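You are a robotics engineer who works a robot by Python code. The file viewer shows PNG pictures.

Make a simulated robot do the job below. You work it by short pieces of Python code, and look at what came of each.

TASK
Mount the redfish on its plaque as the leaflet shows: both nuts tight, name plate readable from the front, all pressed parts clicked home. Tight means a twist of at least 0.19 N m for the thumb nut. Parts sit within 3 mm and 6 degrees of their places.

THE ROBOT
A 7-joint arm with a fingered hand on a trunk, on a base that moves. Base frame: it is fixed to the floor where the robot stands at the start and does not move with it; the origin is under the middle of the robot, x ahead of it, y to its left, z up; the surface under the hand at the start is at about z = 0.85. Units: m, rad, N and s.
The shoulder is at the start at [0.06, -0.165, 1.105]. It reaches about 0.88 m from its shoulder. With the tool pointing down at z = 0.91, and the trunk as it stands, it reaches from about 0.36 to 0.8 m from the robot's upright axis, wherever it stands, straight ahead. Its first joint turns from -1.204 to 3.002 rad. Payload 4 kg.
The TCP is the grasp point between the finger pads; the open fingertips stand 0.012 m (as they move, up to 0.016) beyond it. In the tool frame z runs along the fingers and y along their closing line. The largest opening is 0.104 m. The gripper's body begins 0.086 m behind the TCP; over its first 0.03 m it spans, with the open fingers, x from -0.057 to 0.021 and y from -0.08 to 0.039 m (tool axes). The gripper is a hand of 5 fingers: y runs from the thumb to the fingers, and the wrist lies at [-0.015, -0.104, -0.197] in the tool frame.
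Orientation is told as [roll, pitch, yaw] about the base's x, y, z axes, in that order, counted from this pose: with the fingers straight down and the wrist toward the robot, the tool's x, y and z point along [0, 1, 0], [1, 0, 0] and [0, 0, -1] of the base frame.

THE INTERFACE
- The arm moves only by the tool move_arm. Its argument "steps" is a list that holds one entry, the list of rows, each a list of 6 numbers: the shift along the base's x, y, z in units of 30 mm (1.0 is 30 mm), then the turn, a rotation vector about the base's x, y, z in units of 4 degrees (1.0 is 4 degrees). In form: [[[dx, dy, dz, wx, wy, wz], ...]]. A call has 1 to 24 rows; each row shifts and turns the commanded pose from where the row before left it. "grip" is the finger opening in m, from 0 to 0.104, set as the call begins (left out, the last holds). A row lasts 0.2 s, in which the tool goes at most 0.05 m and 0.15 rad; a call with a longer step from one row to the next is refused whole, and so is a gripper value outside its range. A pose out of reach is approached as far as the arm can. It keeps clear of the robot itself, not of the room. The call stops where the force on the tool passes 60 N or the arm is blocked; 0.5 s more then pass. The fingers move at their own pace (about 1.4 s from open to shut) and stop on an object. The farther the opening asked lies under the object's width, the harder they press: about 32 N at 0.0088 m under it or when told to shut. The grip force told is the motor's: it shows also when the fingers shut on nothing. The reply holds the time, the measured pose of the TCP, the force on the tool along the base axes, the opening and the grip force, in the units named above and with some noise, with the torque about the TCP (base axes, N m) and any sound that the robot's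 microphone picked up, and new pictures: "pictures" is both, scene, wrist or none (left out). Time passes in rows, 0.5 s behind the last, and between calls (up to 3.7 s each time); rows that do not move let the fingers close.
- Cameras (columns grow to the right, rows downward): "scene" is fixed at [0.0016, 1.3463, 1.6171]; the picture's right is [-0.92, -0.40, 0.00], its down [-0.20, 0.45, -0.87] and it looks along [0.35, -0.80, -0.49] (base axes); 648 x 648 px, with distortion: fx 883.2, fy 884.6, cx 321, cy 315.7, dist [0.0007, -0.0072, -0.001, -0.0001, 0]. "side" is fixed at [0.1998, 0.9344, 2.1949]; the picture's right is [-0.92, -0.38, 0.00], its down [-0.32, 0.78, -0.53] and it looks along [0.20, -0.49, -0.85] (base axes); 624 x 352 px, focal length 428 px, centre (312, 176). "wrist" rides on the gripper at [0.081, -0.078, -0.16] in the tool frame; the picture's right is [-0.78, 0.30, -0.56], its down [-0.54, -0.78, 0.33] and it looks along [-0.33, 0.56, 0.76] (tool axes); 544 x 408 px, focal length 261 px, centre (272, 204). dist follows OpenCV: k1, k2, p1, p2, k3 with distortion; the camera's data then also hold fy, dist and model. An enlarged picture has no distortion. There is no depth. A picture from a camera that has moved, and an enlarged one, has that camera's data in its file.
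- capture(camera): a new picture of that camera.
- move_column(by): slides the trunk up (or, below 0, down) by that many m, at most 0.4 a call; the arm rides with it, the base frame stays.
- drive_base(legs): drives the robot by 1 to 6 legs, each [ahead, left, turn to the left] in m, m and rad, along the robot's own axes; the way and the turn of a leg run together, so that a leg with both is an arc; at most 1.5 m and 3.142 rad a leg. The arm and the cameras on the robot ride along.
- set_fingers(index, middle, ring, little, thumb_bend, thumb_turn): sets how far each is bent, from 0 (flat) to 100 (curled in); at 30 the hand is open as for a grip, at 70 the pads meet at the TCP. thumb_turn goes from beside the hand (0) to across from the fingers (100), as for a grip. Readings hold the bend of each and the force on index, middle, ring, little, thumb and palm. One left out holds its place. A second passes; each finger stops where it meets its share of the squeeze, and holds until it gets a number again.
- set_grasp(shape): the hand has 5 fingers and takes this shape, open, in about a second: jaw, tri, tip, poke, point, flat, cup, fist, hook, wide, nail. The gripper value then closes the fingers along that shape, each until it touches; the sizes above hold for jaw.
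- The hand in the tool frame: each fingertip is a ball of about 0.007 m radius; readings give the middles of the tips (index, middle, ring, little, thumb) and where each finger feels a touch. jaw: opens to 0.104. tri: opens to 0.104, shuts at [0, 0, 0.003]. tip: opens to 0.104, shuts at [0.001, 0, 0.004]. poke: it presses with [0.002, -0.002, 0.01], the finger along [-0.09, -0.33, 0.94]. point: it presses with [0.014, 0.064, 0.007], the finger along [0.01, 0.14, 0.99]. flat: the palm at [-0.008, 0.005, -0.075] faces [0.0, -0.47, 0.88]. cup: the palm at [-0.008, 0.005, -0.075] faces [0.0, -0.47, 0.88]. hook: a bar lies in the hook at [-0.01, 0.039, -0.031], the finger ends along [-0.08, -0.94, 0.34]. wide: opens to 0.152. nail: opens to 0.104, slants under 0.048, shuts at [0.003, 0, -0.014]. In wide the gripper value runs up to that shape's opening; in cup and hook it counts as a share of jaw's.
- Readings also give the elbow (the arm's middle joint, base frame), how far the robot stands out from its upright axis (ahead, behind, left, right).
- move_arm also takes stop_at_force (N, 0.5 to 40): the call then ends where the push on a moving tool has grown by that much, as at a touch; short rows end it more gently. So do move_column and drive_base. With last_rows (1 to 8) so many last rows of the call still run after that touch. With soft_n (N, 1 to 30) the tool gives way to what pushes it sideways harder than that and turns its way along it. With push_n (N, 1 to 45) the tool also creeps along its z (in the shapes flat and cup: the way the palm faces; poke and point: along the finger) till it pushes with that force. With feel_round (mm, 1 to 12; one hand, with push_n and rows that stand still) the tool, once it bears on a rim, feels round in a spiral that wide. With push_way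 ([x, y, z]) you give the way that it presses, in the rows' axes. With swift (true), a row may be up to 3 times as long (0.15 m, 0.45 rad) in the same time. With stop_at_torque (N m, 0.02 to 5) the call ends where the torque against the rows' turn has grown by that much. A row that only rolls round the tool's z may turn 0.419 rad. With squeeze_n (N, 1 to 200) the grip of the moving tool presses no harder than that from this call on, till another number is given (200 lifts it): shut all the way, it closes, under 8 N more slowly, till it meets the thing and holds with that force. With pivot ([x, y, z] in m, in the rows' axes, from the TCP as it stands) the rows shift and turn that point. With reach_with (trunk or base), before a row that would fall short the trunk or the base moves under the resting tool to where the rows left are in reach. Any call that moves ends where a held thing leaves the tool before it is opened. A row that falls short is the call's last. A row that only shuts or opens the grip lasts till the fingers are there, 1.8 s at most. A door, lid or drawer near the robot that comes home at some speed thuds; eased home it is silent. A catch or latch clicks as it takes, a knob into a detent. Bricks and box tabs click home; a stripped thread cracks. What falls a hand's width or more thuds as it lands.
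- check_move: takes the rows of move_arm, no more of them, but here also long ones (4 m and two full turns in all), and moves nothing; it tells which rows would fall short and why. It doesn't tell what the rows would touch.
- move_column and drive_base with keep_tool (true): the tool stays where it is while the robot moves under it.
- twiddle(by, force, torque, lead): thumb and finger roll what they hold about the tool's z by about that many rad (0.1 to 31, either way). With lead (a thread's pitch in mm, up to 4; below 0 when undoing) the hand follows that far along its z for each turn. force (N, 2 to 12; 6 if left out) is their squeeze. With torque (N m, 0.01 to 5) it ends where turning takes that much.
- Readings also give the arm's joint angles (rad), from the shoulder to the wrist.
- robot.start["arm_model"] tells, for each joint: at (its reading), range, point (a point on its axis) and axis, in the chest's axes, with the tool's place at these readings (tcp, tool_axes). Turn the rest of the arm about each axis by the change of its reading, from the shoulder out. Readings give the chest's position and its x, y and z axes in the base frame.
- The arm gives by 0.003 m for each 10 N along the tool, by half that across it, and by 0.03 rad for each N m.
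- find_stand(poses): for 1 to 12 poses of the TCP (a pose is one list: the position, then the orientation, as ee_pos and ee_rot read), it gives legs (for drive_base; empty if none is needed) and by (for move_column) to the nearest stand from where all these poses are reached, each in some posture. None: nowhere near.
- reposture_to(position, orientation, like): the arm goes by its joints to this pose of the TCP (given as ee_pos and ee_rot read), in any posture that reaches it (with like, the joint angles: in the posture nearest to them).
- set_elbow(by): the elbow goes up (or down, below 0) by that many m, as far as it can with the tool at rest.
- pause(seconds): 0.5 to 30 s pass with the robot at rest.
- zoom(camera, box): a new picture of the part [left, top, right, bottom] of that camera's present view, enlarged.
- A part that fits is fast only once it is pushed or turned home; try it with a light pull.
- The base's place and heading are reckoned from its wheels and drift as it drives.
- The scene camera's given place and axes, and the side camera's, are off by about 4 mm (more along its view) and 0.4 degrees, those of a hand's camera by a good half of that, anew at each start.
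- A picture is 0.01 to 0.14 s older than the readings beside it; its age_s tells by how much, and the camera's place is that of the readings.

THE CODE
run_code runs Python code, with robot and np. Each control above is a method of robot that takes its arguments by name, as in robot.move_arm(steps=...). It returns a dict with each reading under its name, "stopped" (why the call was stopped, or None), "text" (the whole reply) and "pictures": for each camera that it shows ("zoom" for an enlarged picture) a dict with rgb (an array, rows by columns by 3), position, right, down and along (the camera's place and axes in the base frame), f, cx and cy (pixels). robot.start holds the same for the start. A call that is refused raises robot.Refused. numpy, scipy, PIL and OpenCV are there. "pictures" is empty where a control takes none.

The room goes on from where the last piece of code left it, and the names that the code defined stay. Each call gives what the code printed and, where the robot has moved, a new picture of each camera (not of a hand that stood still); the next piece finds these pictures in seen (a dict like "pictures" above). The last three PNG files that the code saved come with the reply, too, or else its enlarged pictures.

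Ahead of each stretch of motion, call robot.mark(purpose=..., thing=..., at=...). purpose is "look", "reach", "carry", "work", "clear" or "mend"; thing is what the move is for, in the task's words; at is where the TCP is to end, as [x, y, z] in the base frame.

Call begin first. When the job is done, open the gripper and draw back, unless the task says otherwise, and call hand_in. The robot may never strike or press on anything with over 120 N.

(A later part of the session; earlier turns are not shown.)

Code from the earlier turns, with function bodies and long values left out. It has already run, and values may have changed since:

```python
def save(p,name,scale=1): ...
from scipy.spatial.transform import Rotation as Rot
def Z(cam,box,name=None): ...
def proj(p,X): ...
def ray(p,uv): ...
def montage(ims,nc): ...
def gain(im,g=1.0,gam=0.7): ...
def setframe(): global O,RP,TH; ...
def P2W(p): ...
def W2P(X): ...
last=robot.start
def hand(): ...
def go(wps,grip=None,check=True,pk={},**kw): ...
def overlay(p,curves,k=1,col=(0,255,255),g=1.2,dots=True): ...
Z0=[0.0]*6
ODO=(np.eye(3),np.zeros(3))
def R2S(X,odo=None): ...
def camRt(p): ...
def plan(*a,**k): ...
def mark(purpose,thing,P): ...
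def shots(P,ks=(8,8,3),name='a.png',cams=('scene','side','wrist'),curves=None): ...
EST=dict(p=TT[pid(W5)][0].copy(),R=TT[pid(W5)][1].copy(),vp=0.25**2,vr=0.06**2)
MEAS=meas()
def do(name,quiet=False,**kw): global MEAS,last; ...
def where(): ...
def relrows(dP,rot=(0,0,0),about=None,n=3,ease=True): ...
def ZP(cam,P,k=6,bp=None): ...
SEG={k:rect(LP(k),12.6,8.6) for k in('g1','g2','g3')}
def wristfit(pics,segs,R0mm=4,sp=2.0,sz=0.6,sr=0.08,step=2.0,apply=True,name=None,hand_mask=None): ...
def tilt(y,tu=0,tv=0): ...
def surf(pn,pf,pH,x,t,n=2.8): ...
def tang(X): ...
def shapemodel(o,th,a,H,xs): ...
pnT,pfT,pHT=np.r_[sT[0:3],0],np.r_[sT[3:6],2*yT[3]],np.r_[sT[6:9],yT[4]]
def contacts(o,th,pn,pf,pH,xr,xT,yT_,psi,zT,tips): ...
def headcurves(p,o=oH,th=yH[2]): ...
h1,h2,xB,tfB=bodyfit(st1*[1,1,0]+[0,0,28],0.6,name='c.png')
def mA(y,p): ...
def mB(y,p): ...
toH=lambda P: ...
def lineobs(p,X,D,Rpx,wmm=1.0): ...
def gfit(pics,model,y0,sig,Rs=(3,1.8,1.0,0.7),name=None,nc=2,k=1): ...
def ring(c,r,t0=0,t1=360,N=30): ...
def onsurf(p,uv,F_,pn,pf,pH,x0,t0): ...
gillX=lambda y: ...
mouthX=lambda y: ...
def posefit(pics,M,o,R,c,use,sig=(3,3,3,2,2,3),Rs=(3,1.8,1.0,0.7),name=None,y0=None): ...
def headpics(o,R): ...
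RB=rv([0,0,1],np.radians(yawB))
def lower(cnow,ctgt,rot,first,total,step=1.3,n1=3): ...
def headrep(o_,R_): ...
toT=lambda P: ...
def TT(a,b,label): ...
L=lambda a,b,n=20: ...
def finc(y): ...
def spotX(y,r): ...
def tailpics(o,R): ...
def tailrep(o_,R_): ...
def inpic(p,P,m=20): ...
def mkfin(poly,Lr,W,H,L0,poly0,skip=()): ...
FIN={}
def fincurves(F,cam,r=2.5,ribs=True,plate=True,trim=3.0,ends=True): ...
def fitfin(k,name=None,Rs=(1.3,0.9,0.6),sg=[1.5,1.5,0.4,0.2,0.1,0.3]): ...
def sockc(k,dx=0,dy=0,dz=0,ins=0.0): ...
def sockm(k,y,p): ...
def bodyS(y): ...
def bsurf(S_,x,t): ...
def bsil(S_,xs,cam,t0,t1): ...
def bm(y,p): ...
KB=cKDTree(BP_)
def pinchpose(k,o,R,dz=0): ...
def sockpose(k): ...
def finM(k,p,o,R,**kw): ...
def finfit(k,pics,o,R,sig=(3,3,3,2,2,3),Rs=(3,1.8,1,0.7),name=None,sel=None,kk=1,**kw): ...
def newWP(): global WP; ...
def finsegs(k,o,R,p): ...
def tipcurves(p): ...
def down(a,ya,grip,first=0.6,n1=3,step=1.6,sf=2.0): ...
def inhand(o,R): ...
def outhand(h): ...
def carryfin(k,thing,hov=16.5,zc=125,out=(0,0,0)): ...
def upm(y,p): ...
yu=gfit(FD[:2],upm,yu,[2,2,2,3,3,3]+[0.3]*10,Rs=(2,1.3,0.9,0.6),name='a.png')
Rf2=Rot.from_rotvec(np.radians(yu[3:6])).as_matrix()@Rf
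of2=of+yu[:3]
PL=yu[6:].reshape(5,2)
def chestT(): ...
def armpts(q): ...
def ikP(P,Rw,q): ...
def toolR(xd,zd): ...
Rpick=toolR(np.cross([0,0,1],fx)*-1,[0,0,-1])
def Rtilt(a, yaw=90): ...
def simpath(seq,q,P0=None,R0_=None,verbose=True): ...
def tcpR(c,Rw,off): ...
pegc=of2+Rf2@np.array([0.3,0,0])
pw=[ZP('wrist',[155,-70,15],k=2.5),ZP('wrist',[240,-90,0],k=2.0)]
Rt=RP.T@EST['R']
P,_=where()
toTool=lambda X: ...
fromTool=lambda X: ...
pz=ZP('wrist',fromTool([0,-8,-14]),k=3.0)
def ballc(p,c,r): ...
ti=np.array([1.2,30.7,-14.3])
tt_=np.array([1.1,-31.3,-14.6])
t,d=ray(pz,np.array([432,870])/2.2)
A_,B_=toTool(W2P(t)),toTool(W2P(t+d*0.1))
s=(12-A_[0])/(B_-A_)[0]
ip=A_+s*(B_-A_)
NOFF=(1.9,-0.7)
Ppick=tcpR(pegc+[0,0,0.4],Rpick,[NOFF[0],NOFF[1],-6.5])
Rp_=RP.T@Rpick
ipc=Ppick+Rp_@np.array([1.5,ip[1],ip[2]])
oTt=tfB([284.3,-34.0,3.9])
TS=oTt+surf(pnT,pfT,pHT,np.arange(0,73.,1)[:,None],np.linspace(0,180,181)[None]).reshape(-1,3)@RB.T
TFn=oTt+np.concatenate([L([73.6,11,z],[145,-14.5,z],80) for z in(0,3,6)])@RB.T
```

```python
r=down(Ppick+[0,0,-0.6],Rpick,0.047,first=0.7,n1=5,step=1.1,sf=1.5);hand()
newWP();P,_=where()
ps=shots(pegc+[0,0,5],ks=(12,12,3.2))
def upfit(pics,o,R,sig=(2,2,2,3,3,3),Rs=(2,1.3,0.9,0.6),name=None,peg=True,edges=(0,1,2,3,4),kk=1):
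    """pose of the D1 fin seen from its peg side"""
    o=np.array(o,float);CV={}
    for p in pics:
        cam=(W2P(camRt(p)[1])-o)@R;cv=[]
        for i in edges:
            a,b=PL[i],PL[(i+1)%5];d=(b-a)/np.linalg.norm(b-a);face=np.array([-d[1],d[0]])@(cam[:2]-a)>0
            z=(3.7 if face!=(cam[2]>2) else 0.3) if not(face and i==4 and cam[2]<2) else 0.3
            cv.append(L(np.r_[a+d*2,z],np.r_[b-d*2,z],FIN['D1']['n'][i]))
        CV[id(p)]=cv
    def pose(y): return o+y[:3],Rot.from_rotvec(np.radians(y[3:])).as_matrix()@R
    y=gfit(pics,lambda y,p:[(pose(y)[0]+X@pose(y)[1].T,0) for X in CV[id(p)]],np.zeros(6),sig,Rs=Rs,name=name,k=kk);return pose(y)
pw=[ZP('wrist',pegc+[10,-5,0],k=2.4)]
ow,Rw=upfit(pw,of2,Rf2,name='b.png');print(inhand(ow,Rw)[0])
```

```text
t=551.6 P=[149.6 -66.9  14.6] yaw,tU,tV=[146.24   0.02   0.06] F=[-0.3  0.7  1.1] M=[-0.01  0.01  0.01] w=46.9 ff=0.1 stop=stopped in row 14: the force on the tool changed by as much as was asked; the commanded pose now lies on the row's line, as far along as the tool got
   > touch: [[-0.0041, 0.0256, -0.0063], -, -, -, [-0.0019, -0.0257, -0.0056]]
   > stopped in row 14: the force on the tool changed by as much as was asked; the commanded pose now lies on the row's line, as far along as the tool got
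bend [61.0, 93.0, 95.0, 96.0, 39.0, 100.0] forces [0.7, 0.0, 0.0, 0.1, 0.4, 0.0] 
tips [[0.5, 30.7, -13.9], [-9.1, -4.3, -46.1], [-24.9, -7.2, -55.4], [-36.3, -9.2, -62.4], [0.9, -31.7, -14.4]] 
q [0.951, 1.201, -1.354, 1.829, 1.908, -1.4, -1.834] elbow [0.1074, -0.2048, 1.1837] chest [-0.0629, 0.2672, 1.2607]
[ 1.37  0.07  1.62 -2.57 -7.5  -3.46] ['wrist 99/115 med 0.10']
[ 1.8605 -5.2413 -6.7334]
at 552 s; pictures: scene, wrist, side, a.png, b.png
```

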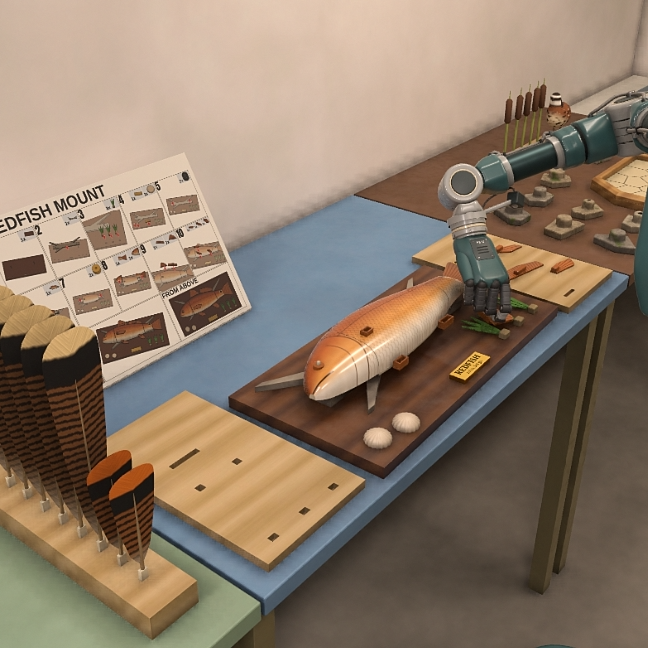

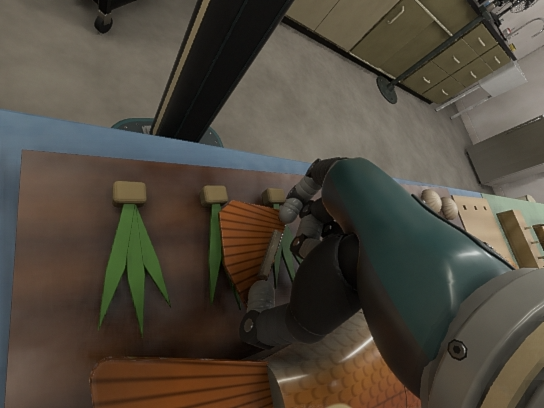

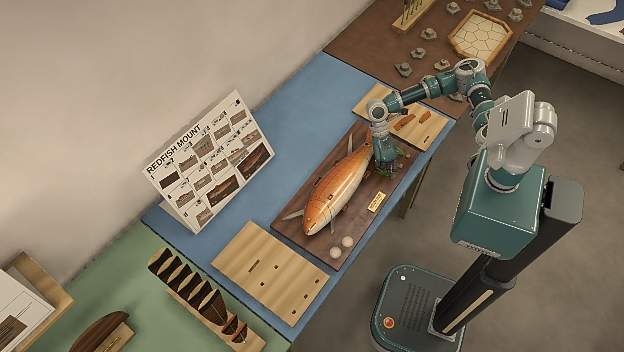

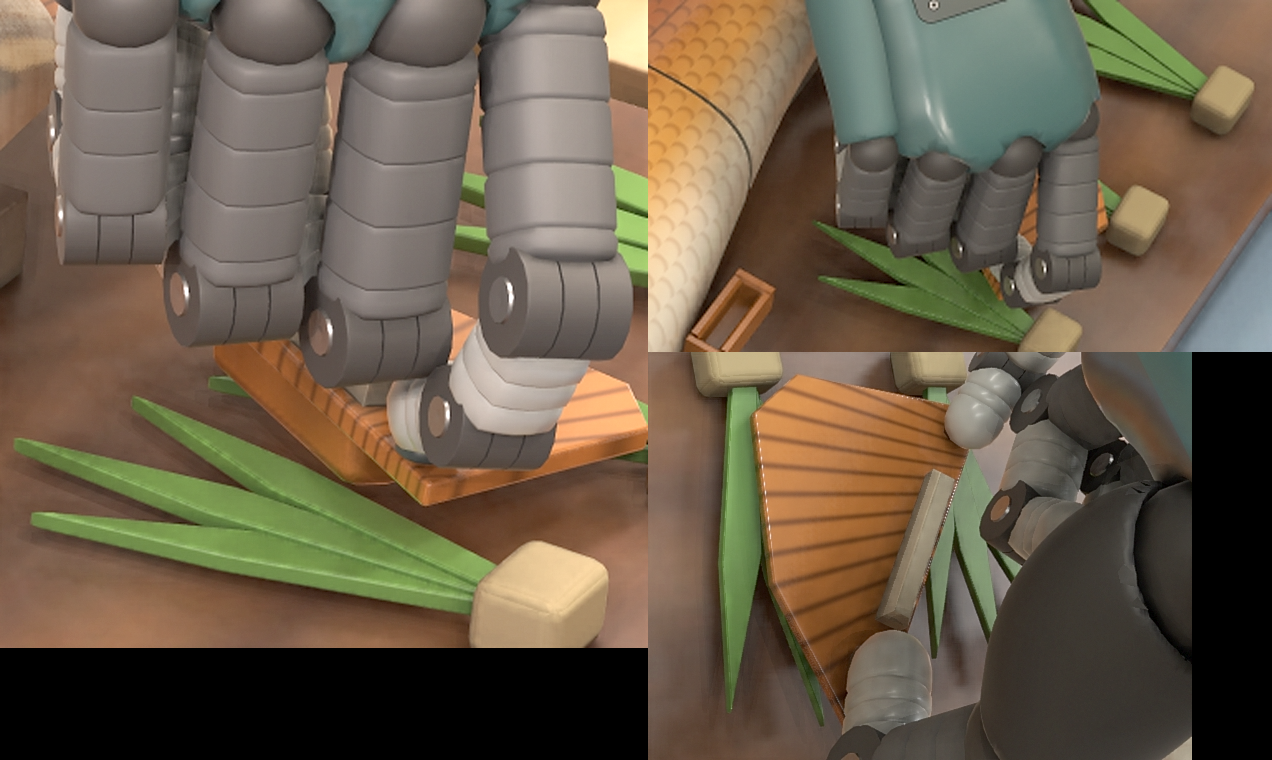

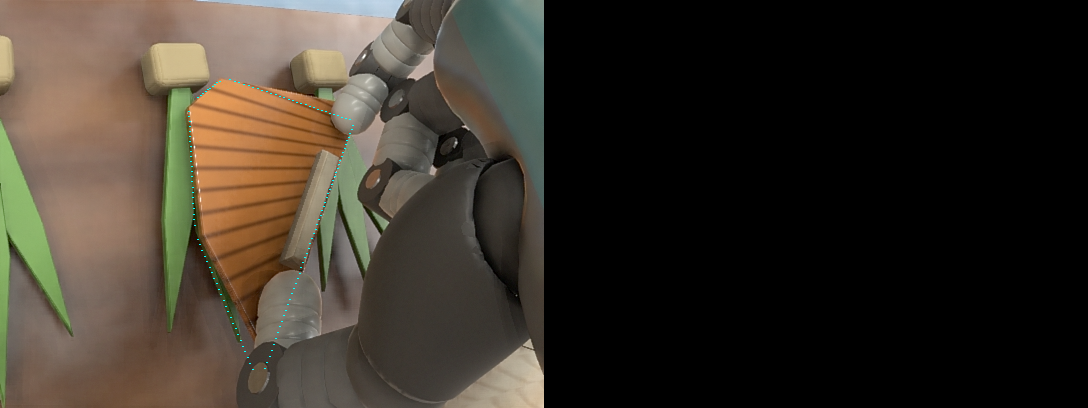

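```python
print('measured',W2P(R2S(MEAS[0])))
def setEST(P=None,R=None):
    if P is not None: EST['p']=P2W(np.array(P,float))
    if R is not None: EST['R']=R
    EST['vp']=0.2**2;EST['vr']=0.06**2
setEST([150.9,-62.9,14.0],Rpick);newWP()
pw=[ZP('wrist',pegc+[10,-5,0],k=2.4)]
x=wristfit(pw,[(X[0],X[-1]) for X,_ in upm(yu,pw[0])],3,2,sz=0.3,sr=0.1,step=1.0);print(inhand(of2,Rf2)[0])
Pk,Rk=where()
r=do('move_arm',steps=[[Z0,Z0]],grip=0.0,squeeze_n=7);hand()
setEST(Pk,Rk);newWP();pw=[ZP('wrist',pegc+[10,-5,0],k=2.4)]
ow,Rw=upfit(pw,of2,Rf2,sig=(1.5,1.5,0.5,3,3,2),name='b.png',kk=1.5);hD=inhand(ow,Rw);print(hD)
ps=shots(pegc+[0,0,5],ks=(12,12,3.2))
```

```text
measured [149.6216 -66.9132  14.5568]
wristfit d= [ 1.06 -0.61  0.14  0.03 -0.01  0.08] n=162 inl=135 med=0.13 mm
tool [151.96 -63.51  14.14] [146.78   0.03  -0.01]
[ 0.7189 -0.3047 -5.6123]
   (large innovation 4.2 mm)
t=552.5 P=[149.7 -66.8  14.3] yaw,tU,tV=[146.58   0.03   0.02] F=[ 0.4 -0.  -0.3] M=[ 0.01 -0.02  0.01] w=34.1 ff=5.3 stop=None
   > mean force: [0.2, 0.08, 0.32]
   > touch: [[0.002, 0.0145, -0.0108], -, -, -, [0.0014, -0.0205, -0.0123]]
bend [71.0, 93.0, 95.0, 96.0, 44.0, 100.0] forces [0.5, 0.0, 0.0, 0.0, 0.4, 0.0] 
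tips [[1.3, 20.1, -14.0], [-9.1, -4.3, -46.1], [-24.9, -7.2, -55.4], [-36.3, -9.2, -62.4], [0.8, -27.1, -14.2]] 
q [0.951, 1.201, -1.356, 1.829, 1.908, -1.398, -1.833] elbow [0.1074, -0.2048, 1.1837] chest [-0.0629, 0.2672, 1.2607]
[-0.48  0.87 -0.64 -3.06 -1.74  2.68] ['wrist 111/119 med 0.08']
(array([-0.1598, -0.7661, -4.9701]), array([[-0.0443,  0.994 , -0.1   ],
       [-0.9984, -0.0405,  0.0397],
       [ 0.0354,  0.1016,  0.9942]]))
at 553 s; pictures: scene, wrist, side, b.png, a.png
```

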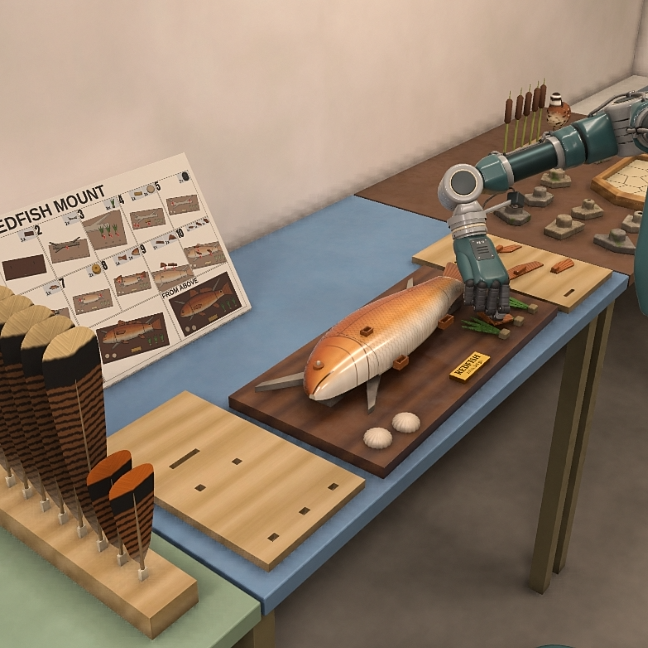

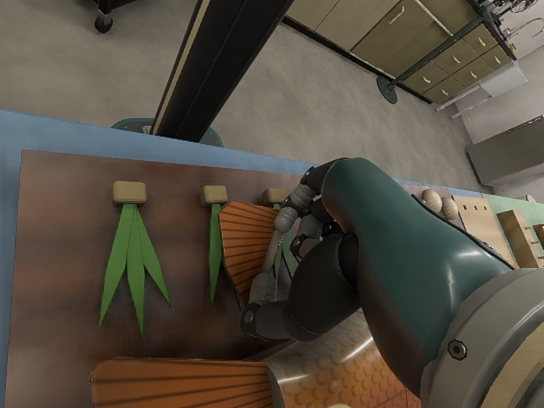

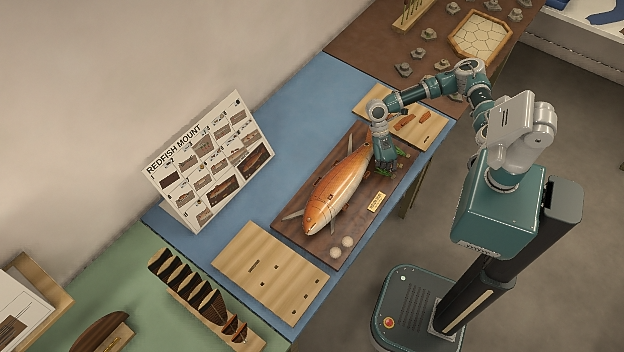

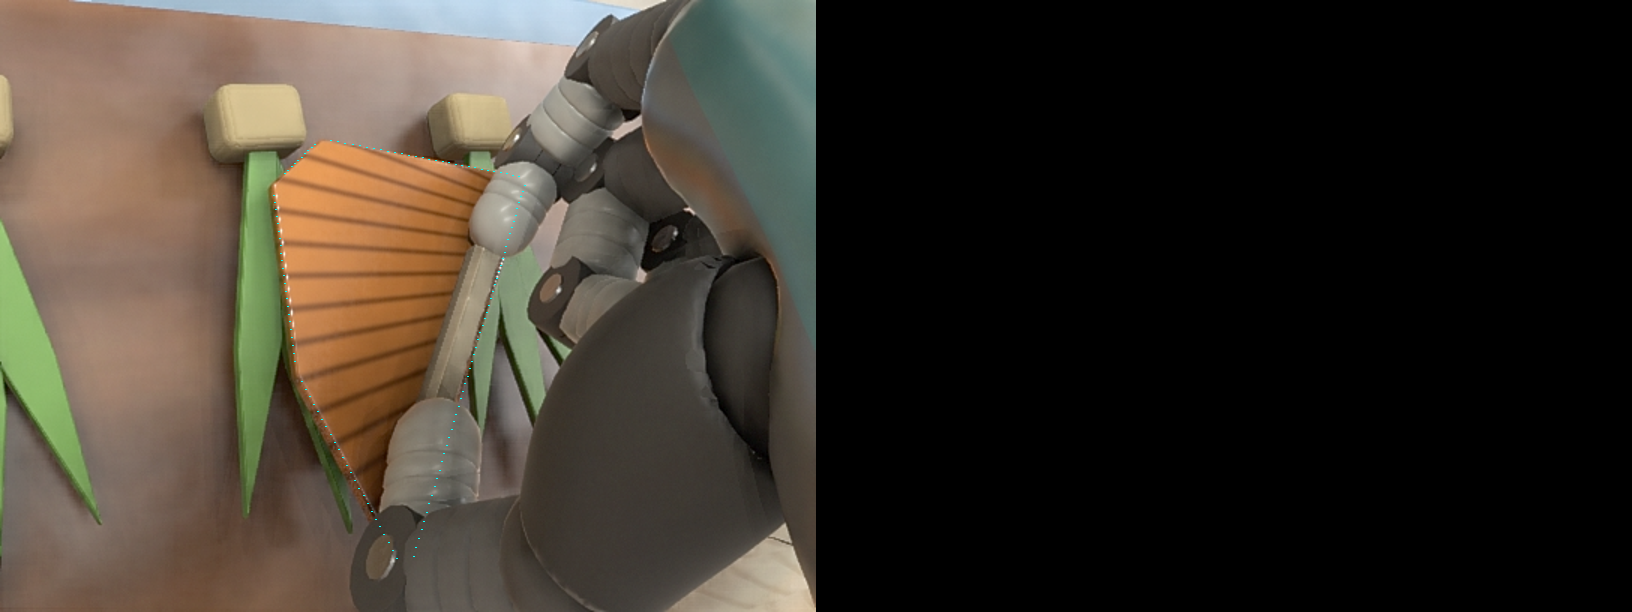

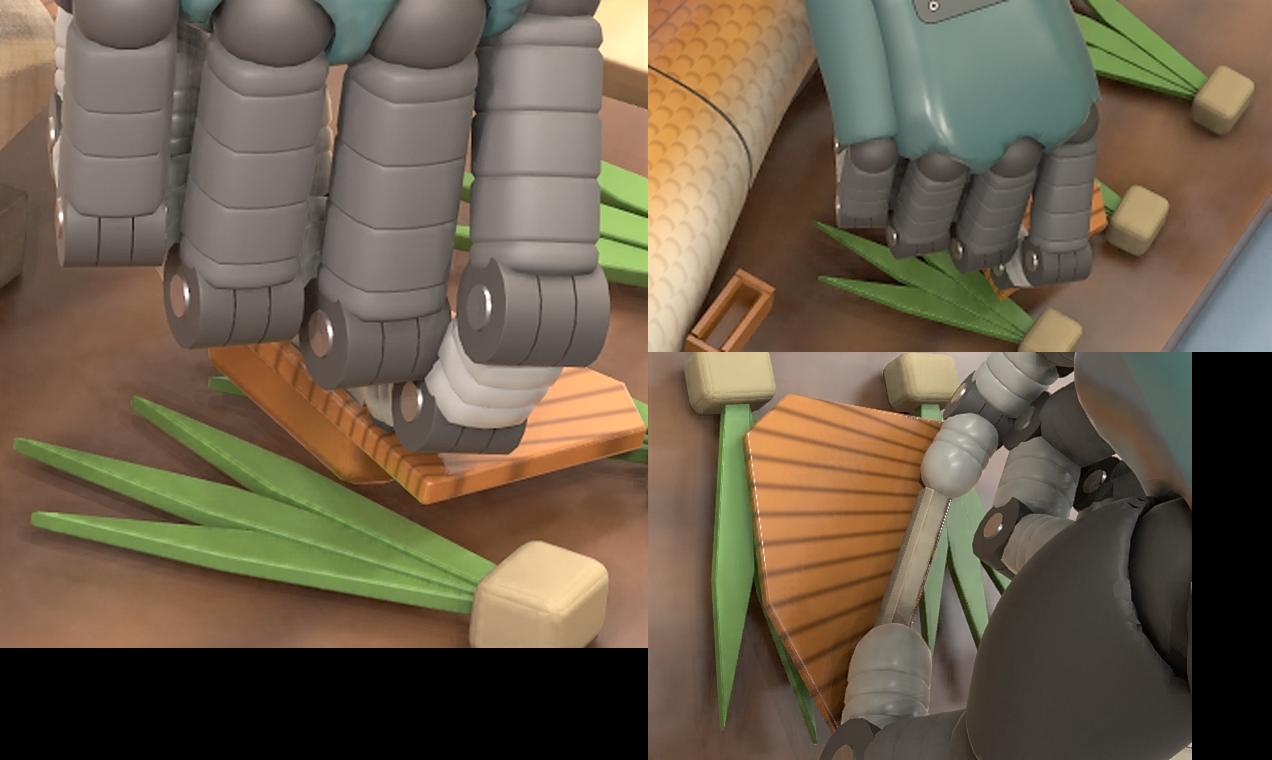

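```python
r=do('move_arm',steps=[[Z0,Z0,Z0]+relrows([0,0,8],n=4)]);hand()
setEST(Pk+[0,0,8],Rk);newWP();pw=[ZP('wrist',pegc+[10,-5,8],k=2.4)]
ow,Rw=upfit(pw,*outhand(hD),sig=(1.5,1.5,0.5,3,3,2),name='b.png',kk=1.5);hD2=inhand(ow,Rw);print(hD2)
ps=shots(pegc+[0,0,10],ks=(12,12,3.2))
```

```text
t=554.4 P=[151.7 -63.8  22.1] yaw,tU,tV=[146.58   0.03   0.01] F=[-0.1 -0.8  0.4] M=[-0.01  0.01  0.03] w=29.3 ff=6.8 stop=None
   > touch: [[-0.0002, 0.0168, -0.0085], -, -, -, [-0.0017, -0.018, -0.0075]]
bend [71.0, 100.0, 100.0, 100.0, 50.0, 100.0] forces [6.9, 0.1, 0.0, 0.0, 7.1, 0.0] 
tips [[2.2, 20.9, -12.9], [-8.9, -3.2, -57.8], [-25.2, -5.3, -65.3], [-37.4, -5.1, -69.7], [1.5, -25.4, -13.7]] 
q [0.96, 1.208, -1.347, 1.843, 1.915, -1.41, -1.822] elbow [0.1065, -0.2082, 1.1829] chest [-0.0629, 0.2671, 1.2607]
[-0.2  -0.53 -0.44 -1.24 -0.08  1.32] ['wrist 97/110 med 0.08']
(array([-0.0327, -0.2138, -4.5317]), array([[-0.0667,  0.9941, -0.0859],
       [-0.9963, -0.0618,  0.059 ],
       [ 0.0534,  0.0896,  0.9945]]))
at 554 s; pictures: scene, wrist, side, b.png, a.png
```

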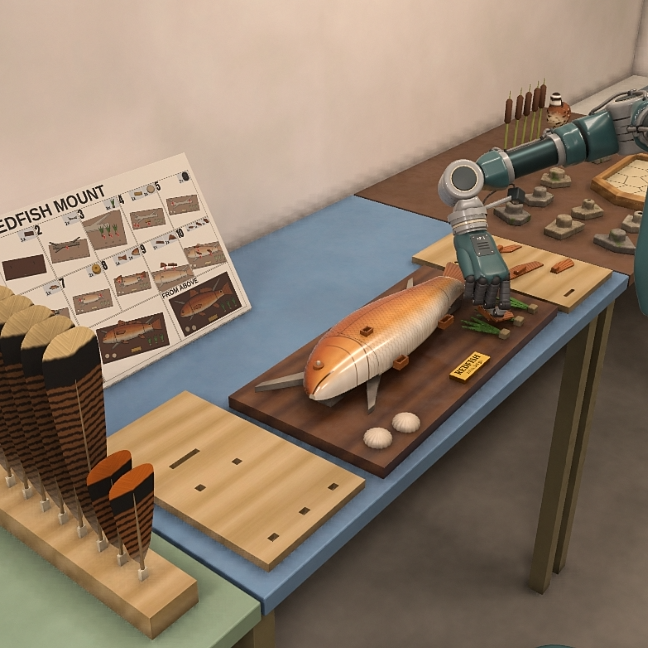

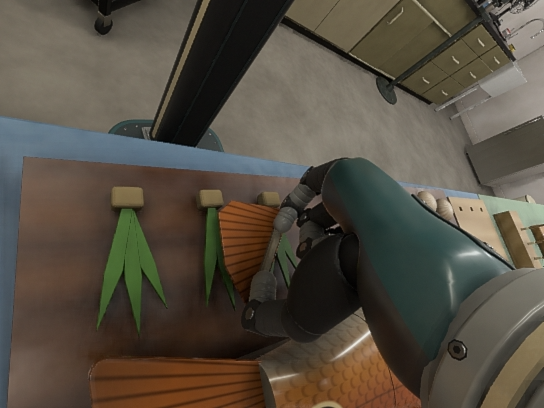

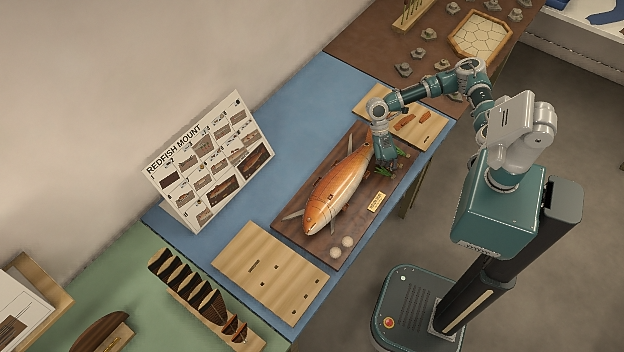

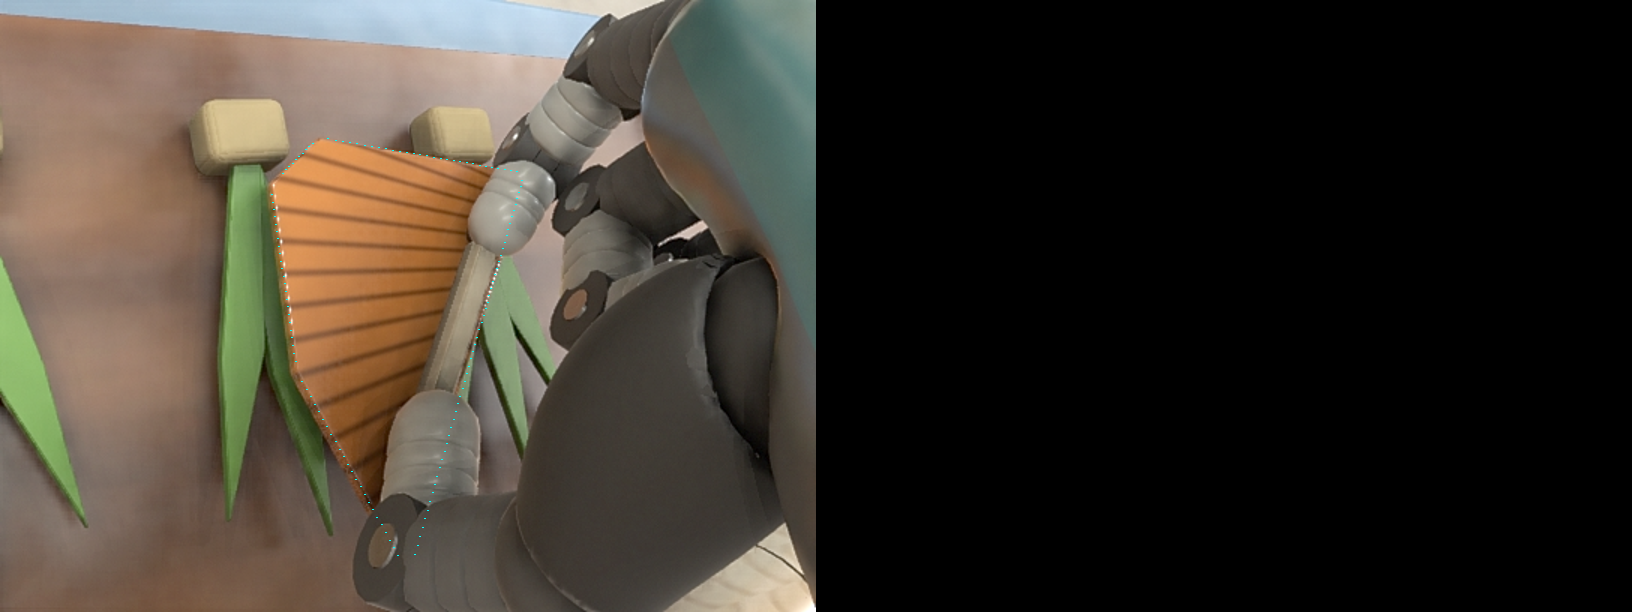

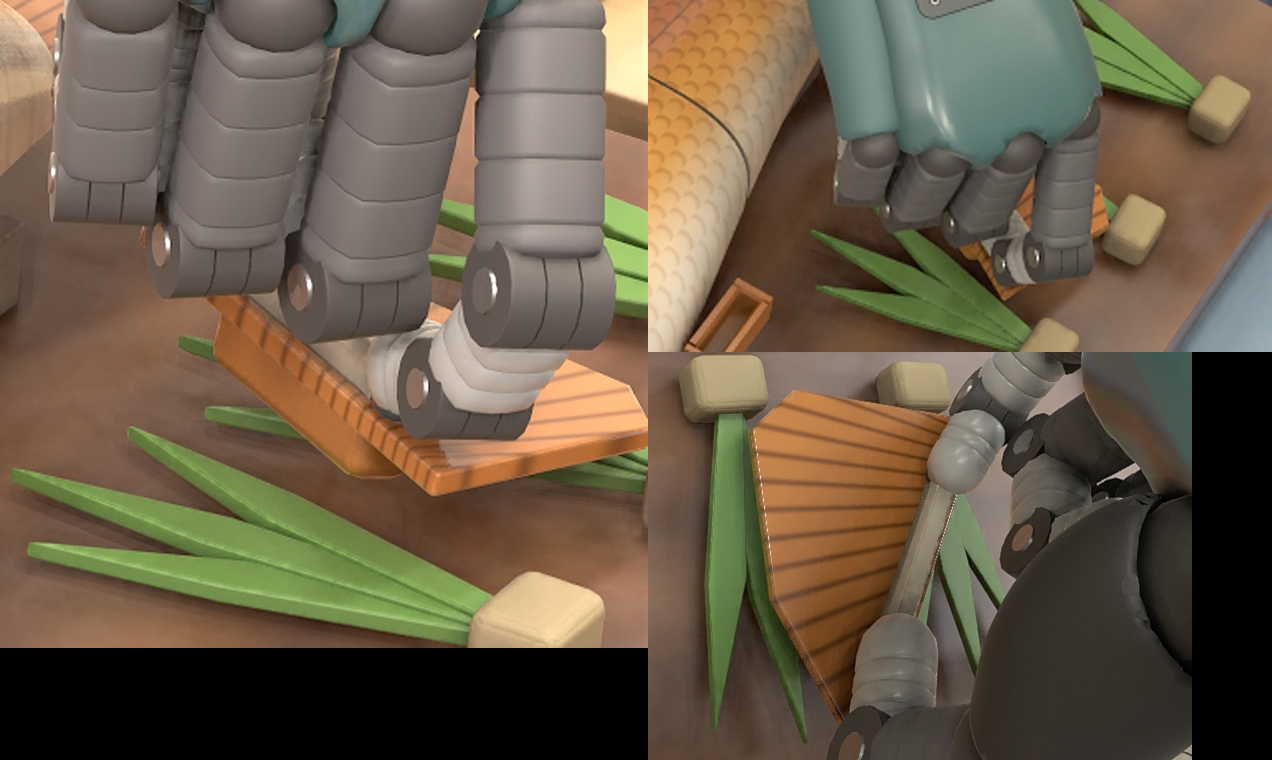

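```python
box=[200,190,320,280]
w0=Z('wrist',box)['rgb']
r=do('move_arm',steps=[[Z0]*8]);hand()
w1=Z('wrist',box)['rgb']
import cv2
def flow(a,b,pts,h=22):
    a,b=[cv2.cvtColor(x,cv2.COLOR_RGB2GRAY) for x in(a,b)];p0=np.array(pts,np.float32)[:,None]
    p1,st,_=cv2.calcOpticalFlowPyrLK(a,b,p0,None,winSize=(2*h+1,2*h+1),maxLevel=2);return (p1-p0)[:,0].round(2)
save(montage([gain(w0,1.3,.75),gain(w1,1.3,.75)],2),'a.png')
print(flow(w0,w1,[(130,60),(95,90),(330,200),(290,330),(110,290),(400,120),(270,400-20)]).tolist())
```

```text
t=556.0 P=[151.7 -63.8  22.1] yaw,tU,tV=[146.59   0.04   0.01] F=[ 0.2 -0.3 -0.6] M=[ 0.03 -0.   -0.01] w=29.3 ff=7.2 stop=None
   > mean force: [0.03, -0.04, -0.31]
   > touch: [[-0.0004, 0.0164, -0.0071], -, -, -, [-0.0018, -0.0181, -0.0068]]
bend [71.0, 100.0, 100.0, 100.0, 50.0, 100.0] forces [6.9, 0.0, 0.0, 0.0, 7.0, 0.1] 
tips [[2.2, 20.9, -12.9], [-8.9, -3.2, -57.8], [-25.3, -4.0, -65.8], [-37.1, -5.0, -71.2], [1.5, -25.4, -13.7]] 
q [0.96, 1.208, -1.347, 1.841, 1.915, -1.41, -1.822] elbow [0.1065, -0.2082, 1.1829] chest [-0.0629, 0.2671, 1.2607]
[[-0.2800000011920929, -0.09000000357627869], [-0.14000000059604645, -0.20999999344348907], [-0.14000000059604645, -0.20999999344348907], [-0.9100000262260437, 2.109999895095825], [-0.029999999329447746, 0.10000000149011612], [0.4000000059604645, 0.30000001192092896], [0.15000000596046448, -0.25]]
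at 556 s; pictures: scene, wrist, side, a.png
```

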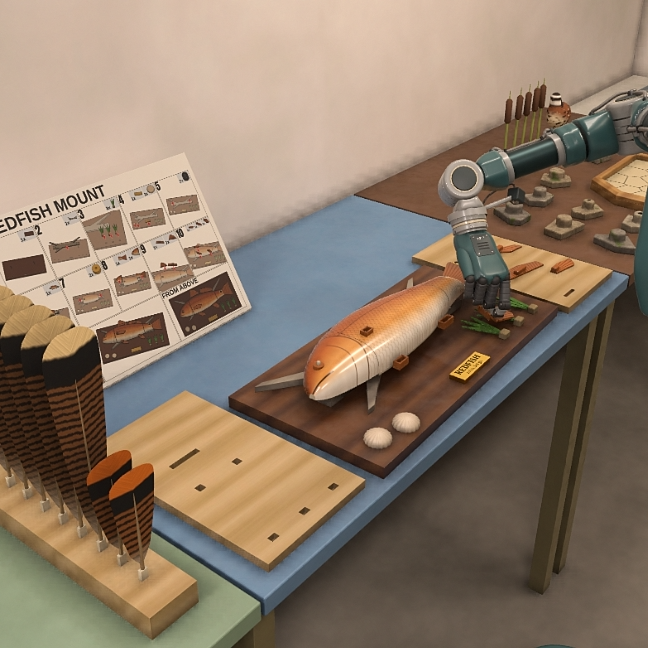

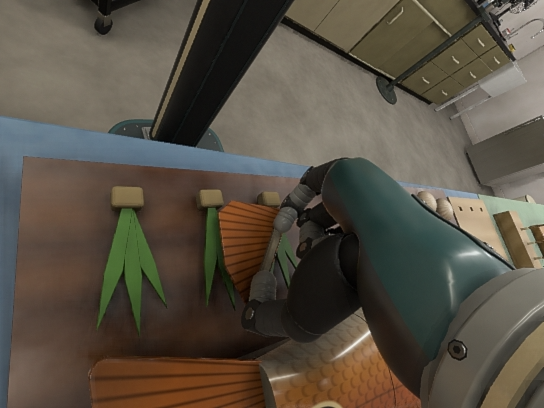

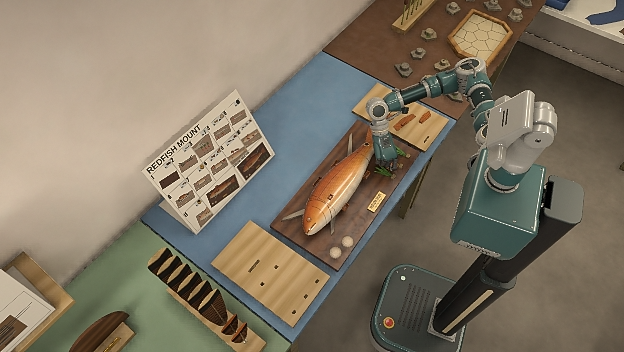

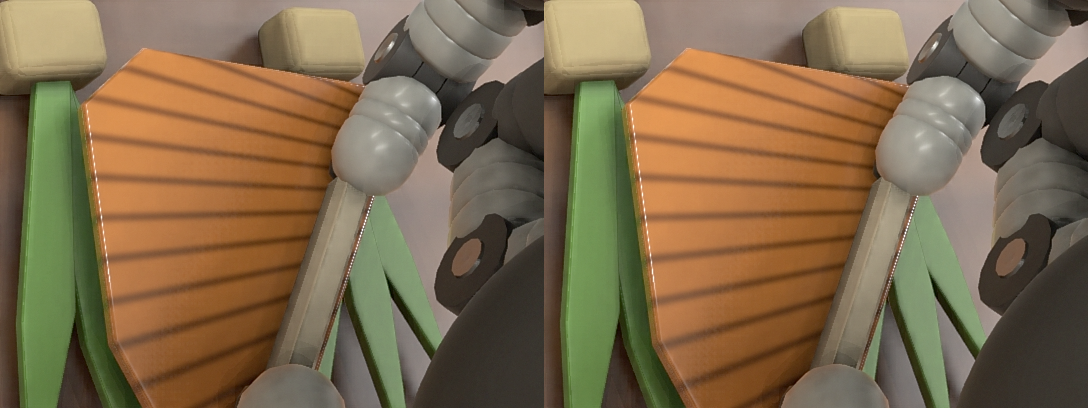

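```python
setEST(Pk+[0,0,8],Rk)
YW=93.5
wp=[(152,-68,46,Rk),(20,-86,58,Rtilt(14,112)),(-103,-84,68,Rtilt(50,YW)),(-105,-81,62,Rtilt(82,YW)),(-105,-79,55,Rtilt(102,YW))]
print((RP.T@Rtilt(102,YW)@hD2[1]).round(2))
rows=plan(wp,rad=[14,40,8,3],vmax=30,acc=7,wmax=0.10,nmax=48,v0=2,vend=2);print(len(rows),np.abs(np.linalg.norm(np.array(rows)[:,3:],axis=1)).max()*4,np.linalg.norm(np.array(rows)[:,:3],axis=1).max()*30)
# clearance of fin and hand along the path
FPts=np.array([np.r_[q,z] for q in PL for z in(0,4)]+[[x,y,12] for x in(-20,20) for y in(-5,5)])@hD2[1].T+hD2[0]
HP=np.array([(24,-52,-60),(21,0,-86),(21,-80,-86),(21,-80,-116),(21,39,-86),(-58,20,-60),(-58,20,-116),(-20,45,-45),(-36,40,-50),(103,-78,-140),(103,-78,-180),(81,-78,-138),(30,-104,-197),(12,-62,-30),(12,55,-35)])
p_,R_=EST['p'].copy(),EST['R'].copy()
for i,w_ in enumerate(np.array(rows)):
    p_=p_+ODO[0]@w_[:3]*0.03;R_=Rot.from_rotvec(ODO[0]@w_[3:]*np.radians(4)).as_matrix()@R_
    F_=W2P(p_)+FPts@(RP.T@R_).T;H_=W2P(p_)+HP@(RP.T@R_).T;ov=H_[:,1]>-146;ov2=H_[:,1]>-178
    kb=lambda X:KB.query((X-tfB([0,0,0]))@RB)[0].min()
    if i%2: print(i,W2P(p_).round(0),'fin z %.0f vmax %.0f body %.0f | hand z over plaque %.0f, over table %.0f body %.0f'%(F_[:,2].min(),F_[:,1].max(),kb(F_),H_[ov,2].min(),H_[ov2,2].min()+20,kb(H_)))
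n1=len(rows)//2
print(robot.check_move(steps=[rows[:n1]])['text'].split('\n')[0]);print(robot.check_move(steps=[plan(wp,rad=[14,40,8,3])])['text'].split('\n')[0])
```

```text
[[ 0.99  0.04 -0.12]
 [ 0.1   0.3   0.95]
 [ 0.08 -0.95  0.29]]
29 5.562077634409645 19.888961938975097
1 [151. -67.  39.] fin z 30 vmax -25 body 59 | hand z over plaque 69, over table 89 body 57
3 [131. -71.  48.] fin z 39 vmax -31 body 48 | hand z over plaque 78, over table 98 body 63
5 [ 92. -76.  51.] fin z 43 vmax -41 body 31 | hand z over plaque 81, over table 101 body 63
7 [ 53. -81.  55.] fin z 44 vmax -52 body 33 | hand z over plaque 83, over table 103 body 62
9 [ 15. -85.  58.] fin z 43 vmax -61 body 36 | hand z over plaque 84, over table 104 body 69
11 [-20. -85.  61.] fin z 39 vmax -65 body 37 | hand z over plaque 84, over table 104 body 72
13 [-54. -85.  64.] fin z 35 vmax -69 body 36 | hand z over plaque 83, over table 103 body 75
15 [-88. -84.  67.] fin z 33 vmax -71 body 38 | hand z over plaque 80, over table 100 body 78
17 [-101.  -84.   67.] fin z 28 vmax -72 body 39 | hand z over plaque 74, over table 94 body 79
19 [-104.  -82.   65.] fin z 22 vmax -71 body 38 | hand z over plaque 65, over table 85 body 76
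21 [-105.  -81.   63.] fin z 18 vmax -71 body 36 | hand z over plaque 51, over table 71 body 73
23 [-105.  -80.   59.] fin z 14 vmax -70 body 34 | hand z over plaque 36, over table 56 body 69
25 [-105.  -80.   57.] fin z 12 vmax -69 body 32 | hand z over plaque 26, over table 46 body 66
27 [-105.  -79.   55.] fin z 11 vmax -68 body 31 | hand z over plaque 20, over table 38 body 64
every row is in reach
every row is in reach
at 556 s; pictures: scene, wrist, side
```

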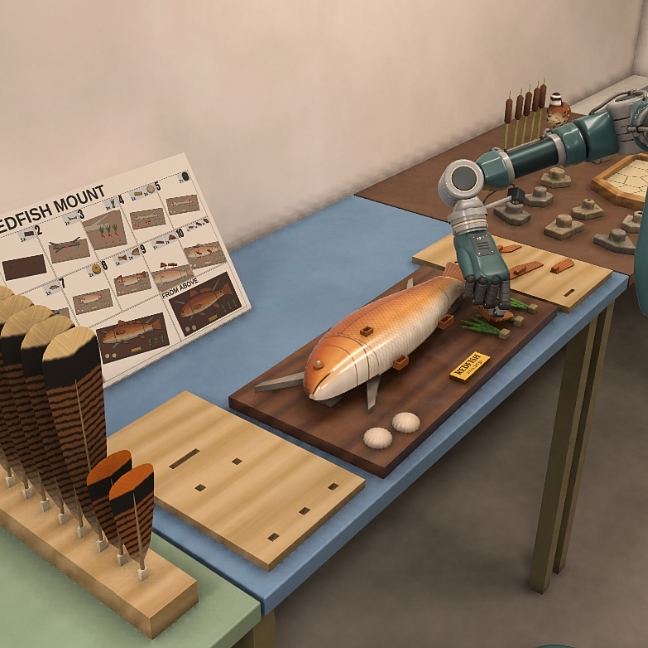

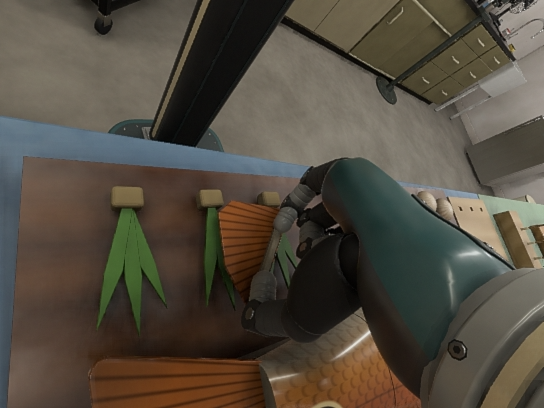

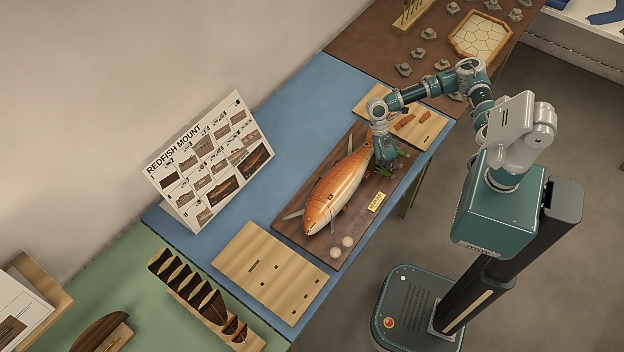

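```python
mark('mend','front dorsal fin',np.array([-105,-79,45]))
r=do('move_arm',steps=[rows[:21]]);hand()
print(armpts(np.array(last['joint angles'])).round(0))
newWP();P,_=where()
ps=shots(P+[30,-60,0],ks=(3,3,2.0))
```

```text
t=560.7 P=[-105.8  -82.7   63.7] yaw,tU,tV=[101.06  72.39  10.86] F=[ 0.2 -0.6 -0.7] M=[ 0.03  0.02 -0.02] w=28.9 ff=7.1 stop=None
   > touch: [[-0.0004, 0.0158, -0.0088], -, -, -, [-0.002, -0.0201, -0.0069]]
bend [71.0, 100.0, 100.0, 100.0, 50.0, 100.0] forces [6.8, 0.1, 0.0, 0.1, 6.8, 0.0] 
tips [[2.2, 20.9, -12.9], [-8.9, -3.2, -57.8], [-25.3, -4.0, -65.8], [-37.1, -5.0, -71.2], [1.5, -25.4, -13.7]] 
q [0.314, 0.731, -1.405, 2.307, -0.833, -0.99, -0.031] elbow [0.0777, -0.1061, 1.0058] chest [-0.0644, 0.2685, 1.26]
[[  73. -382.  390.]
 [ 142. -366.  390.]
 [ 202. -328.  317.]
 [ 329. -236.  137.]
 [ 225. -239.  124.]
 [   9. -263.  135.]
 [ -26. -223.  123.]
 [-106.  -86.   64.]]
at 561 s; pictures: scene, wrist, side, a.png
```

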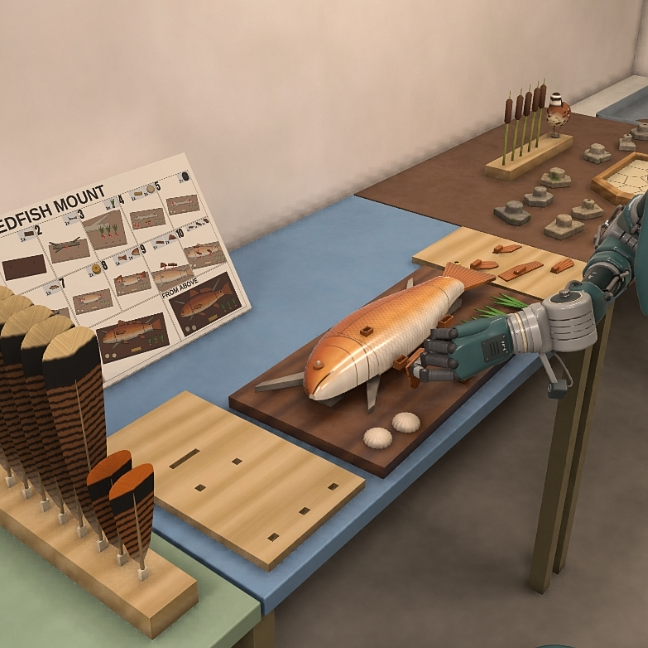

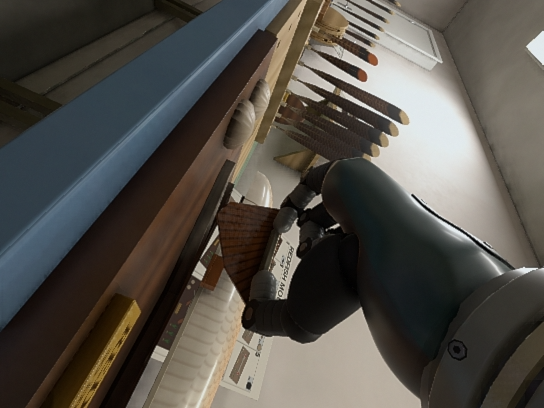

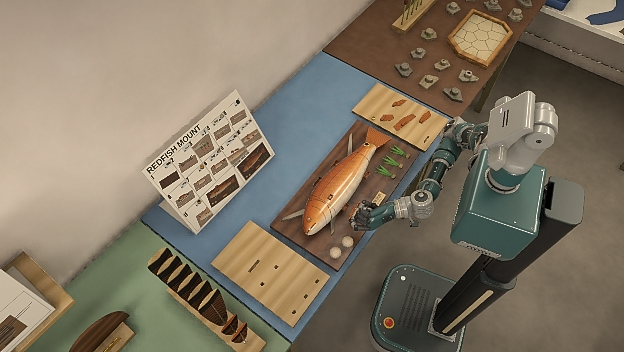

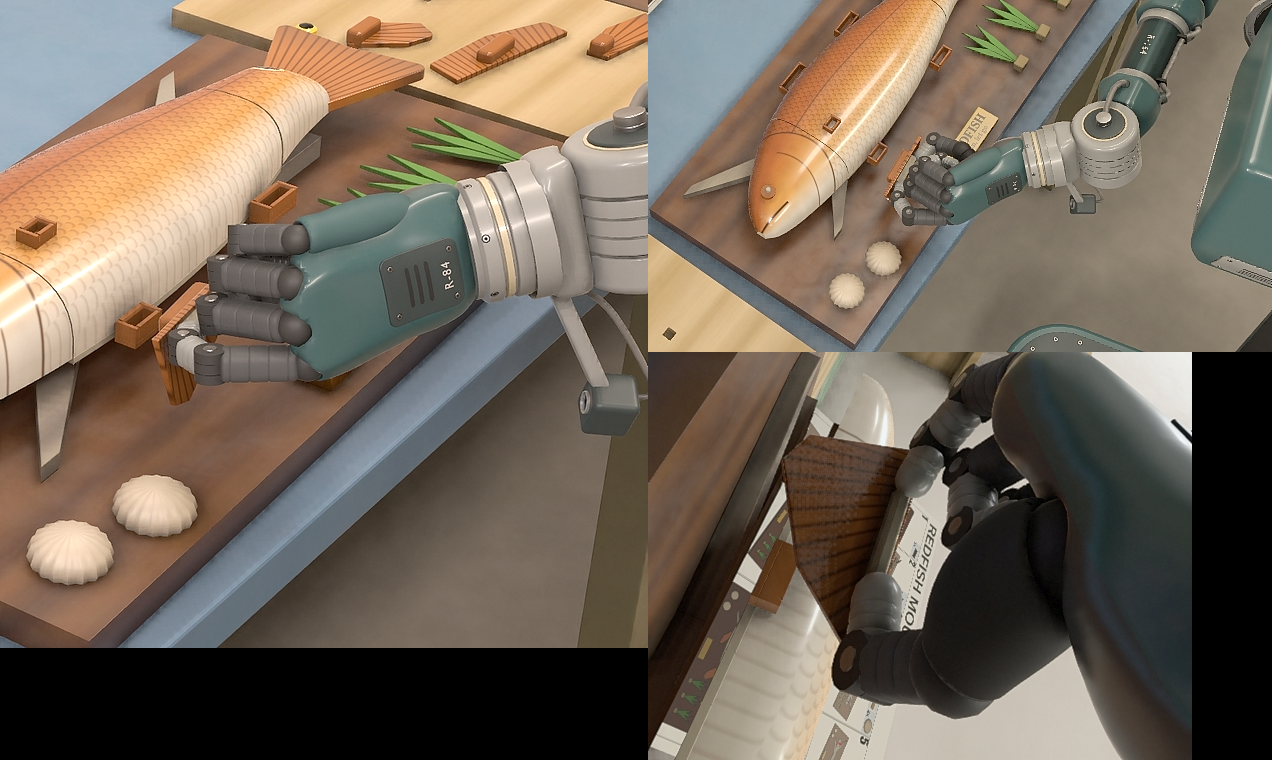

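```python
r=go([(-105,-79,52,Rtilt(102,YW))],pk=dict(vmax=30,acc=7,wmax=0.09,v0=2,vend=2),stop_at_force=6);hand()
print(armpts(np.array(last['joint angles'])).round(0));print((RP.T@EST['R']).round(3))
newWP();P,_=where();oe,Re=outhand(hD2)
pp=[ZP('scene',oe+[0,-10,-20],k=7),ZP('side',oe+[0,-10,-20],k=8)]
o_,R_=upfit(pp,oe,Re,sig=(3,3,3,2,2,2),Rs=(4,2.5,1.5,0.9),name='b.png');print(o_,R_.round(2));print((o_+np.c_[PL,np.zeros(5)]@R_.T).round(1))
ps=shots(P+[30,-60,-20],ks=(3.5,3.5,1.5))
```

```text
11 rows
t=563.3 P=[-105.5  -79.9   52.5] yaw,tU,tV=[-107.04   77.63  163.32] F=[-0.5  1.  -0.1] M=[0.   0.   0.02] w=28.9 ff=7.1 stop=None
   > touch: [[-0.0004, 0.0168, -0.0076], -, -, -, [-0.002, -0.0181, -0.0079]]
bend [70.0, 100.0, 100.0, 100.0, 50.0, 100.0] forces [7.5, 0.1, 0.0, 0.0, 7.6, 0.0] 
tips [[3.7, 21.6, -12.3], [-8.9, -3.2, -57.8], [-25.3, -4.0, -65.8], [-37.1, -5.0, -71.2], [1.1, -24.0, -15.2]] 
q [0.236, 0.675, -1.468, 1.974, -1.628, -0.993, 0.276] elbow [0.0601, -0.0903, 0.9906] chest [-0.0643, 0.2687, 1.26]
[[  73. -382.  390.]
 [ 141. -366.  390.]
 [ 199. -334.  312.]
 [ 318. -257.  120.]
 [ 222. -257.   77.]
 [  11. -271.   26.]
 [ -25. -230.   35.]
 [-106.  -82.   52.]]
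[[-0.013 -0.998 -0.061]
 [ 0.205 -0.063  0.977]
 [-0.979 -0.     0.205]]
[-0.97  0.82 -0.6  -0.44  0.1  -0.63] ['scene 31/92 med 0.41', 'side 85/117 med 0.13']
[-106.0149  -83.5494   51.0049] [[ 0.99  0.05 -0.11]
 [ 0.09  0.29  0.95]
 [ 0.07 -0.96  0.28]]
[[-146.1  -88.8   53.2]
 [-128.3  -74.1   10.5]
 [-115.6  -71.7    7.3]
 [ -85.2  -74.2   27.3]
 [ -62.4  -81.1   59.6]]
at 563 s; pictures: scene, wrist, side, b.png, a.png
```

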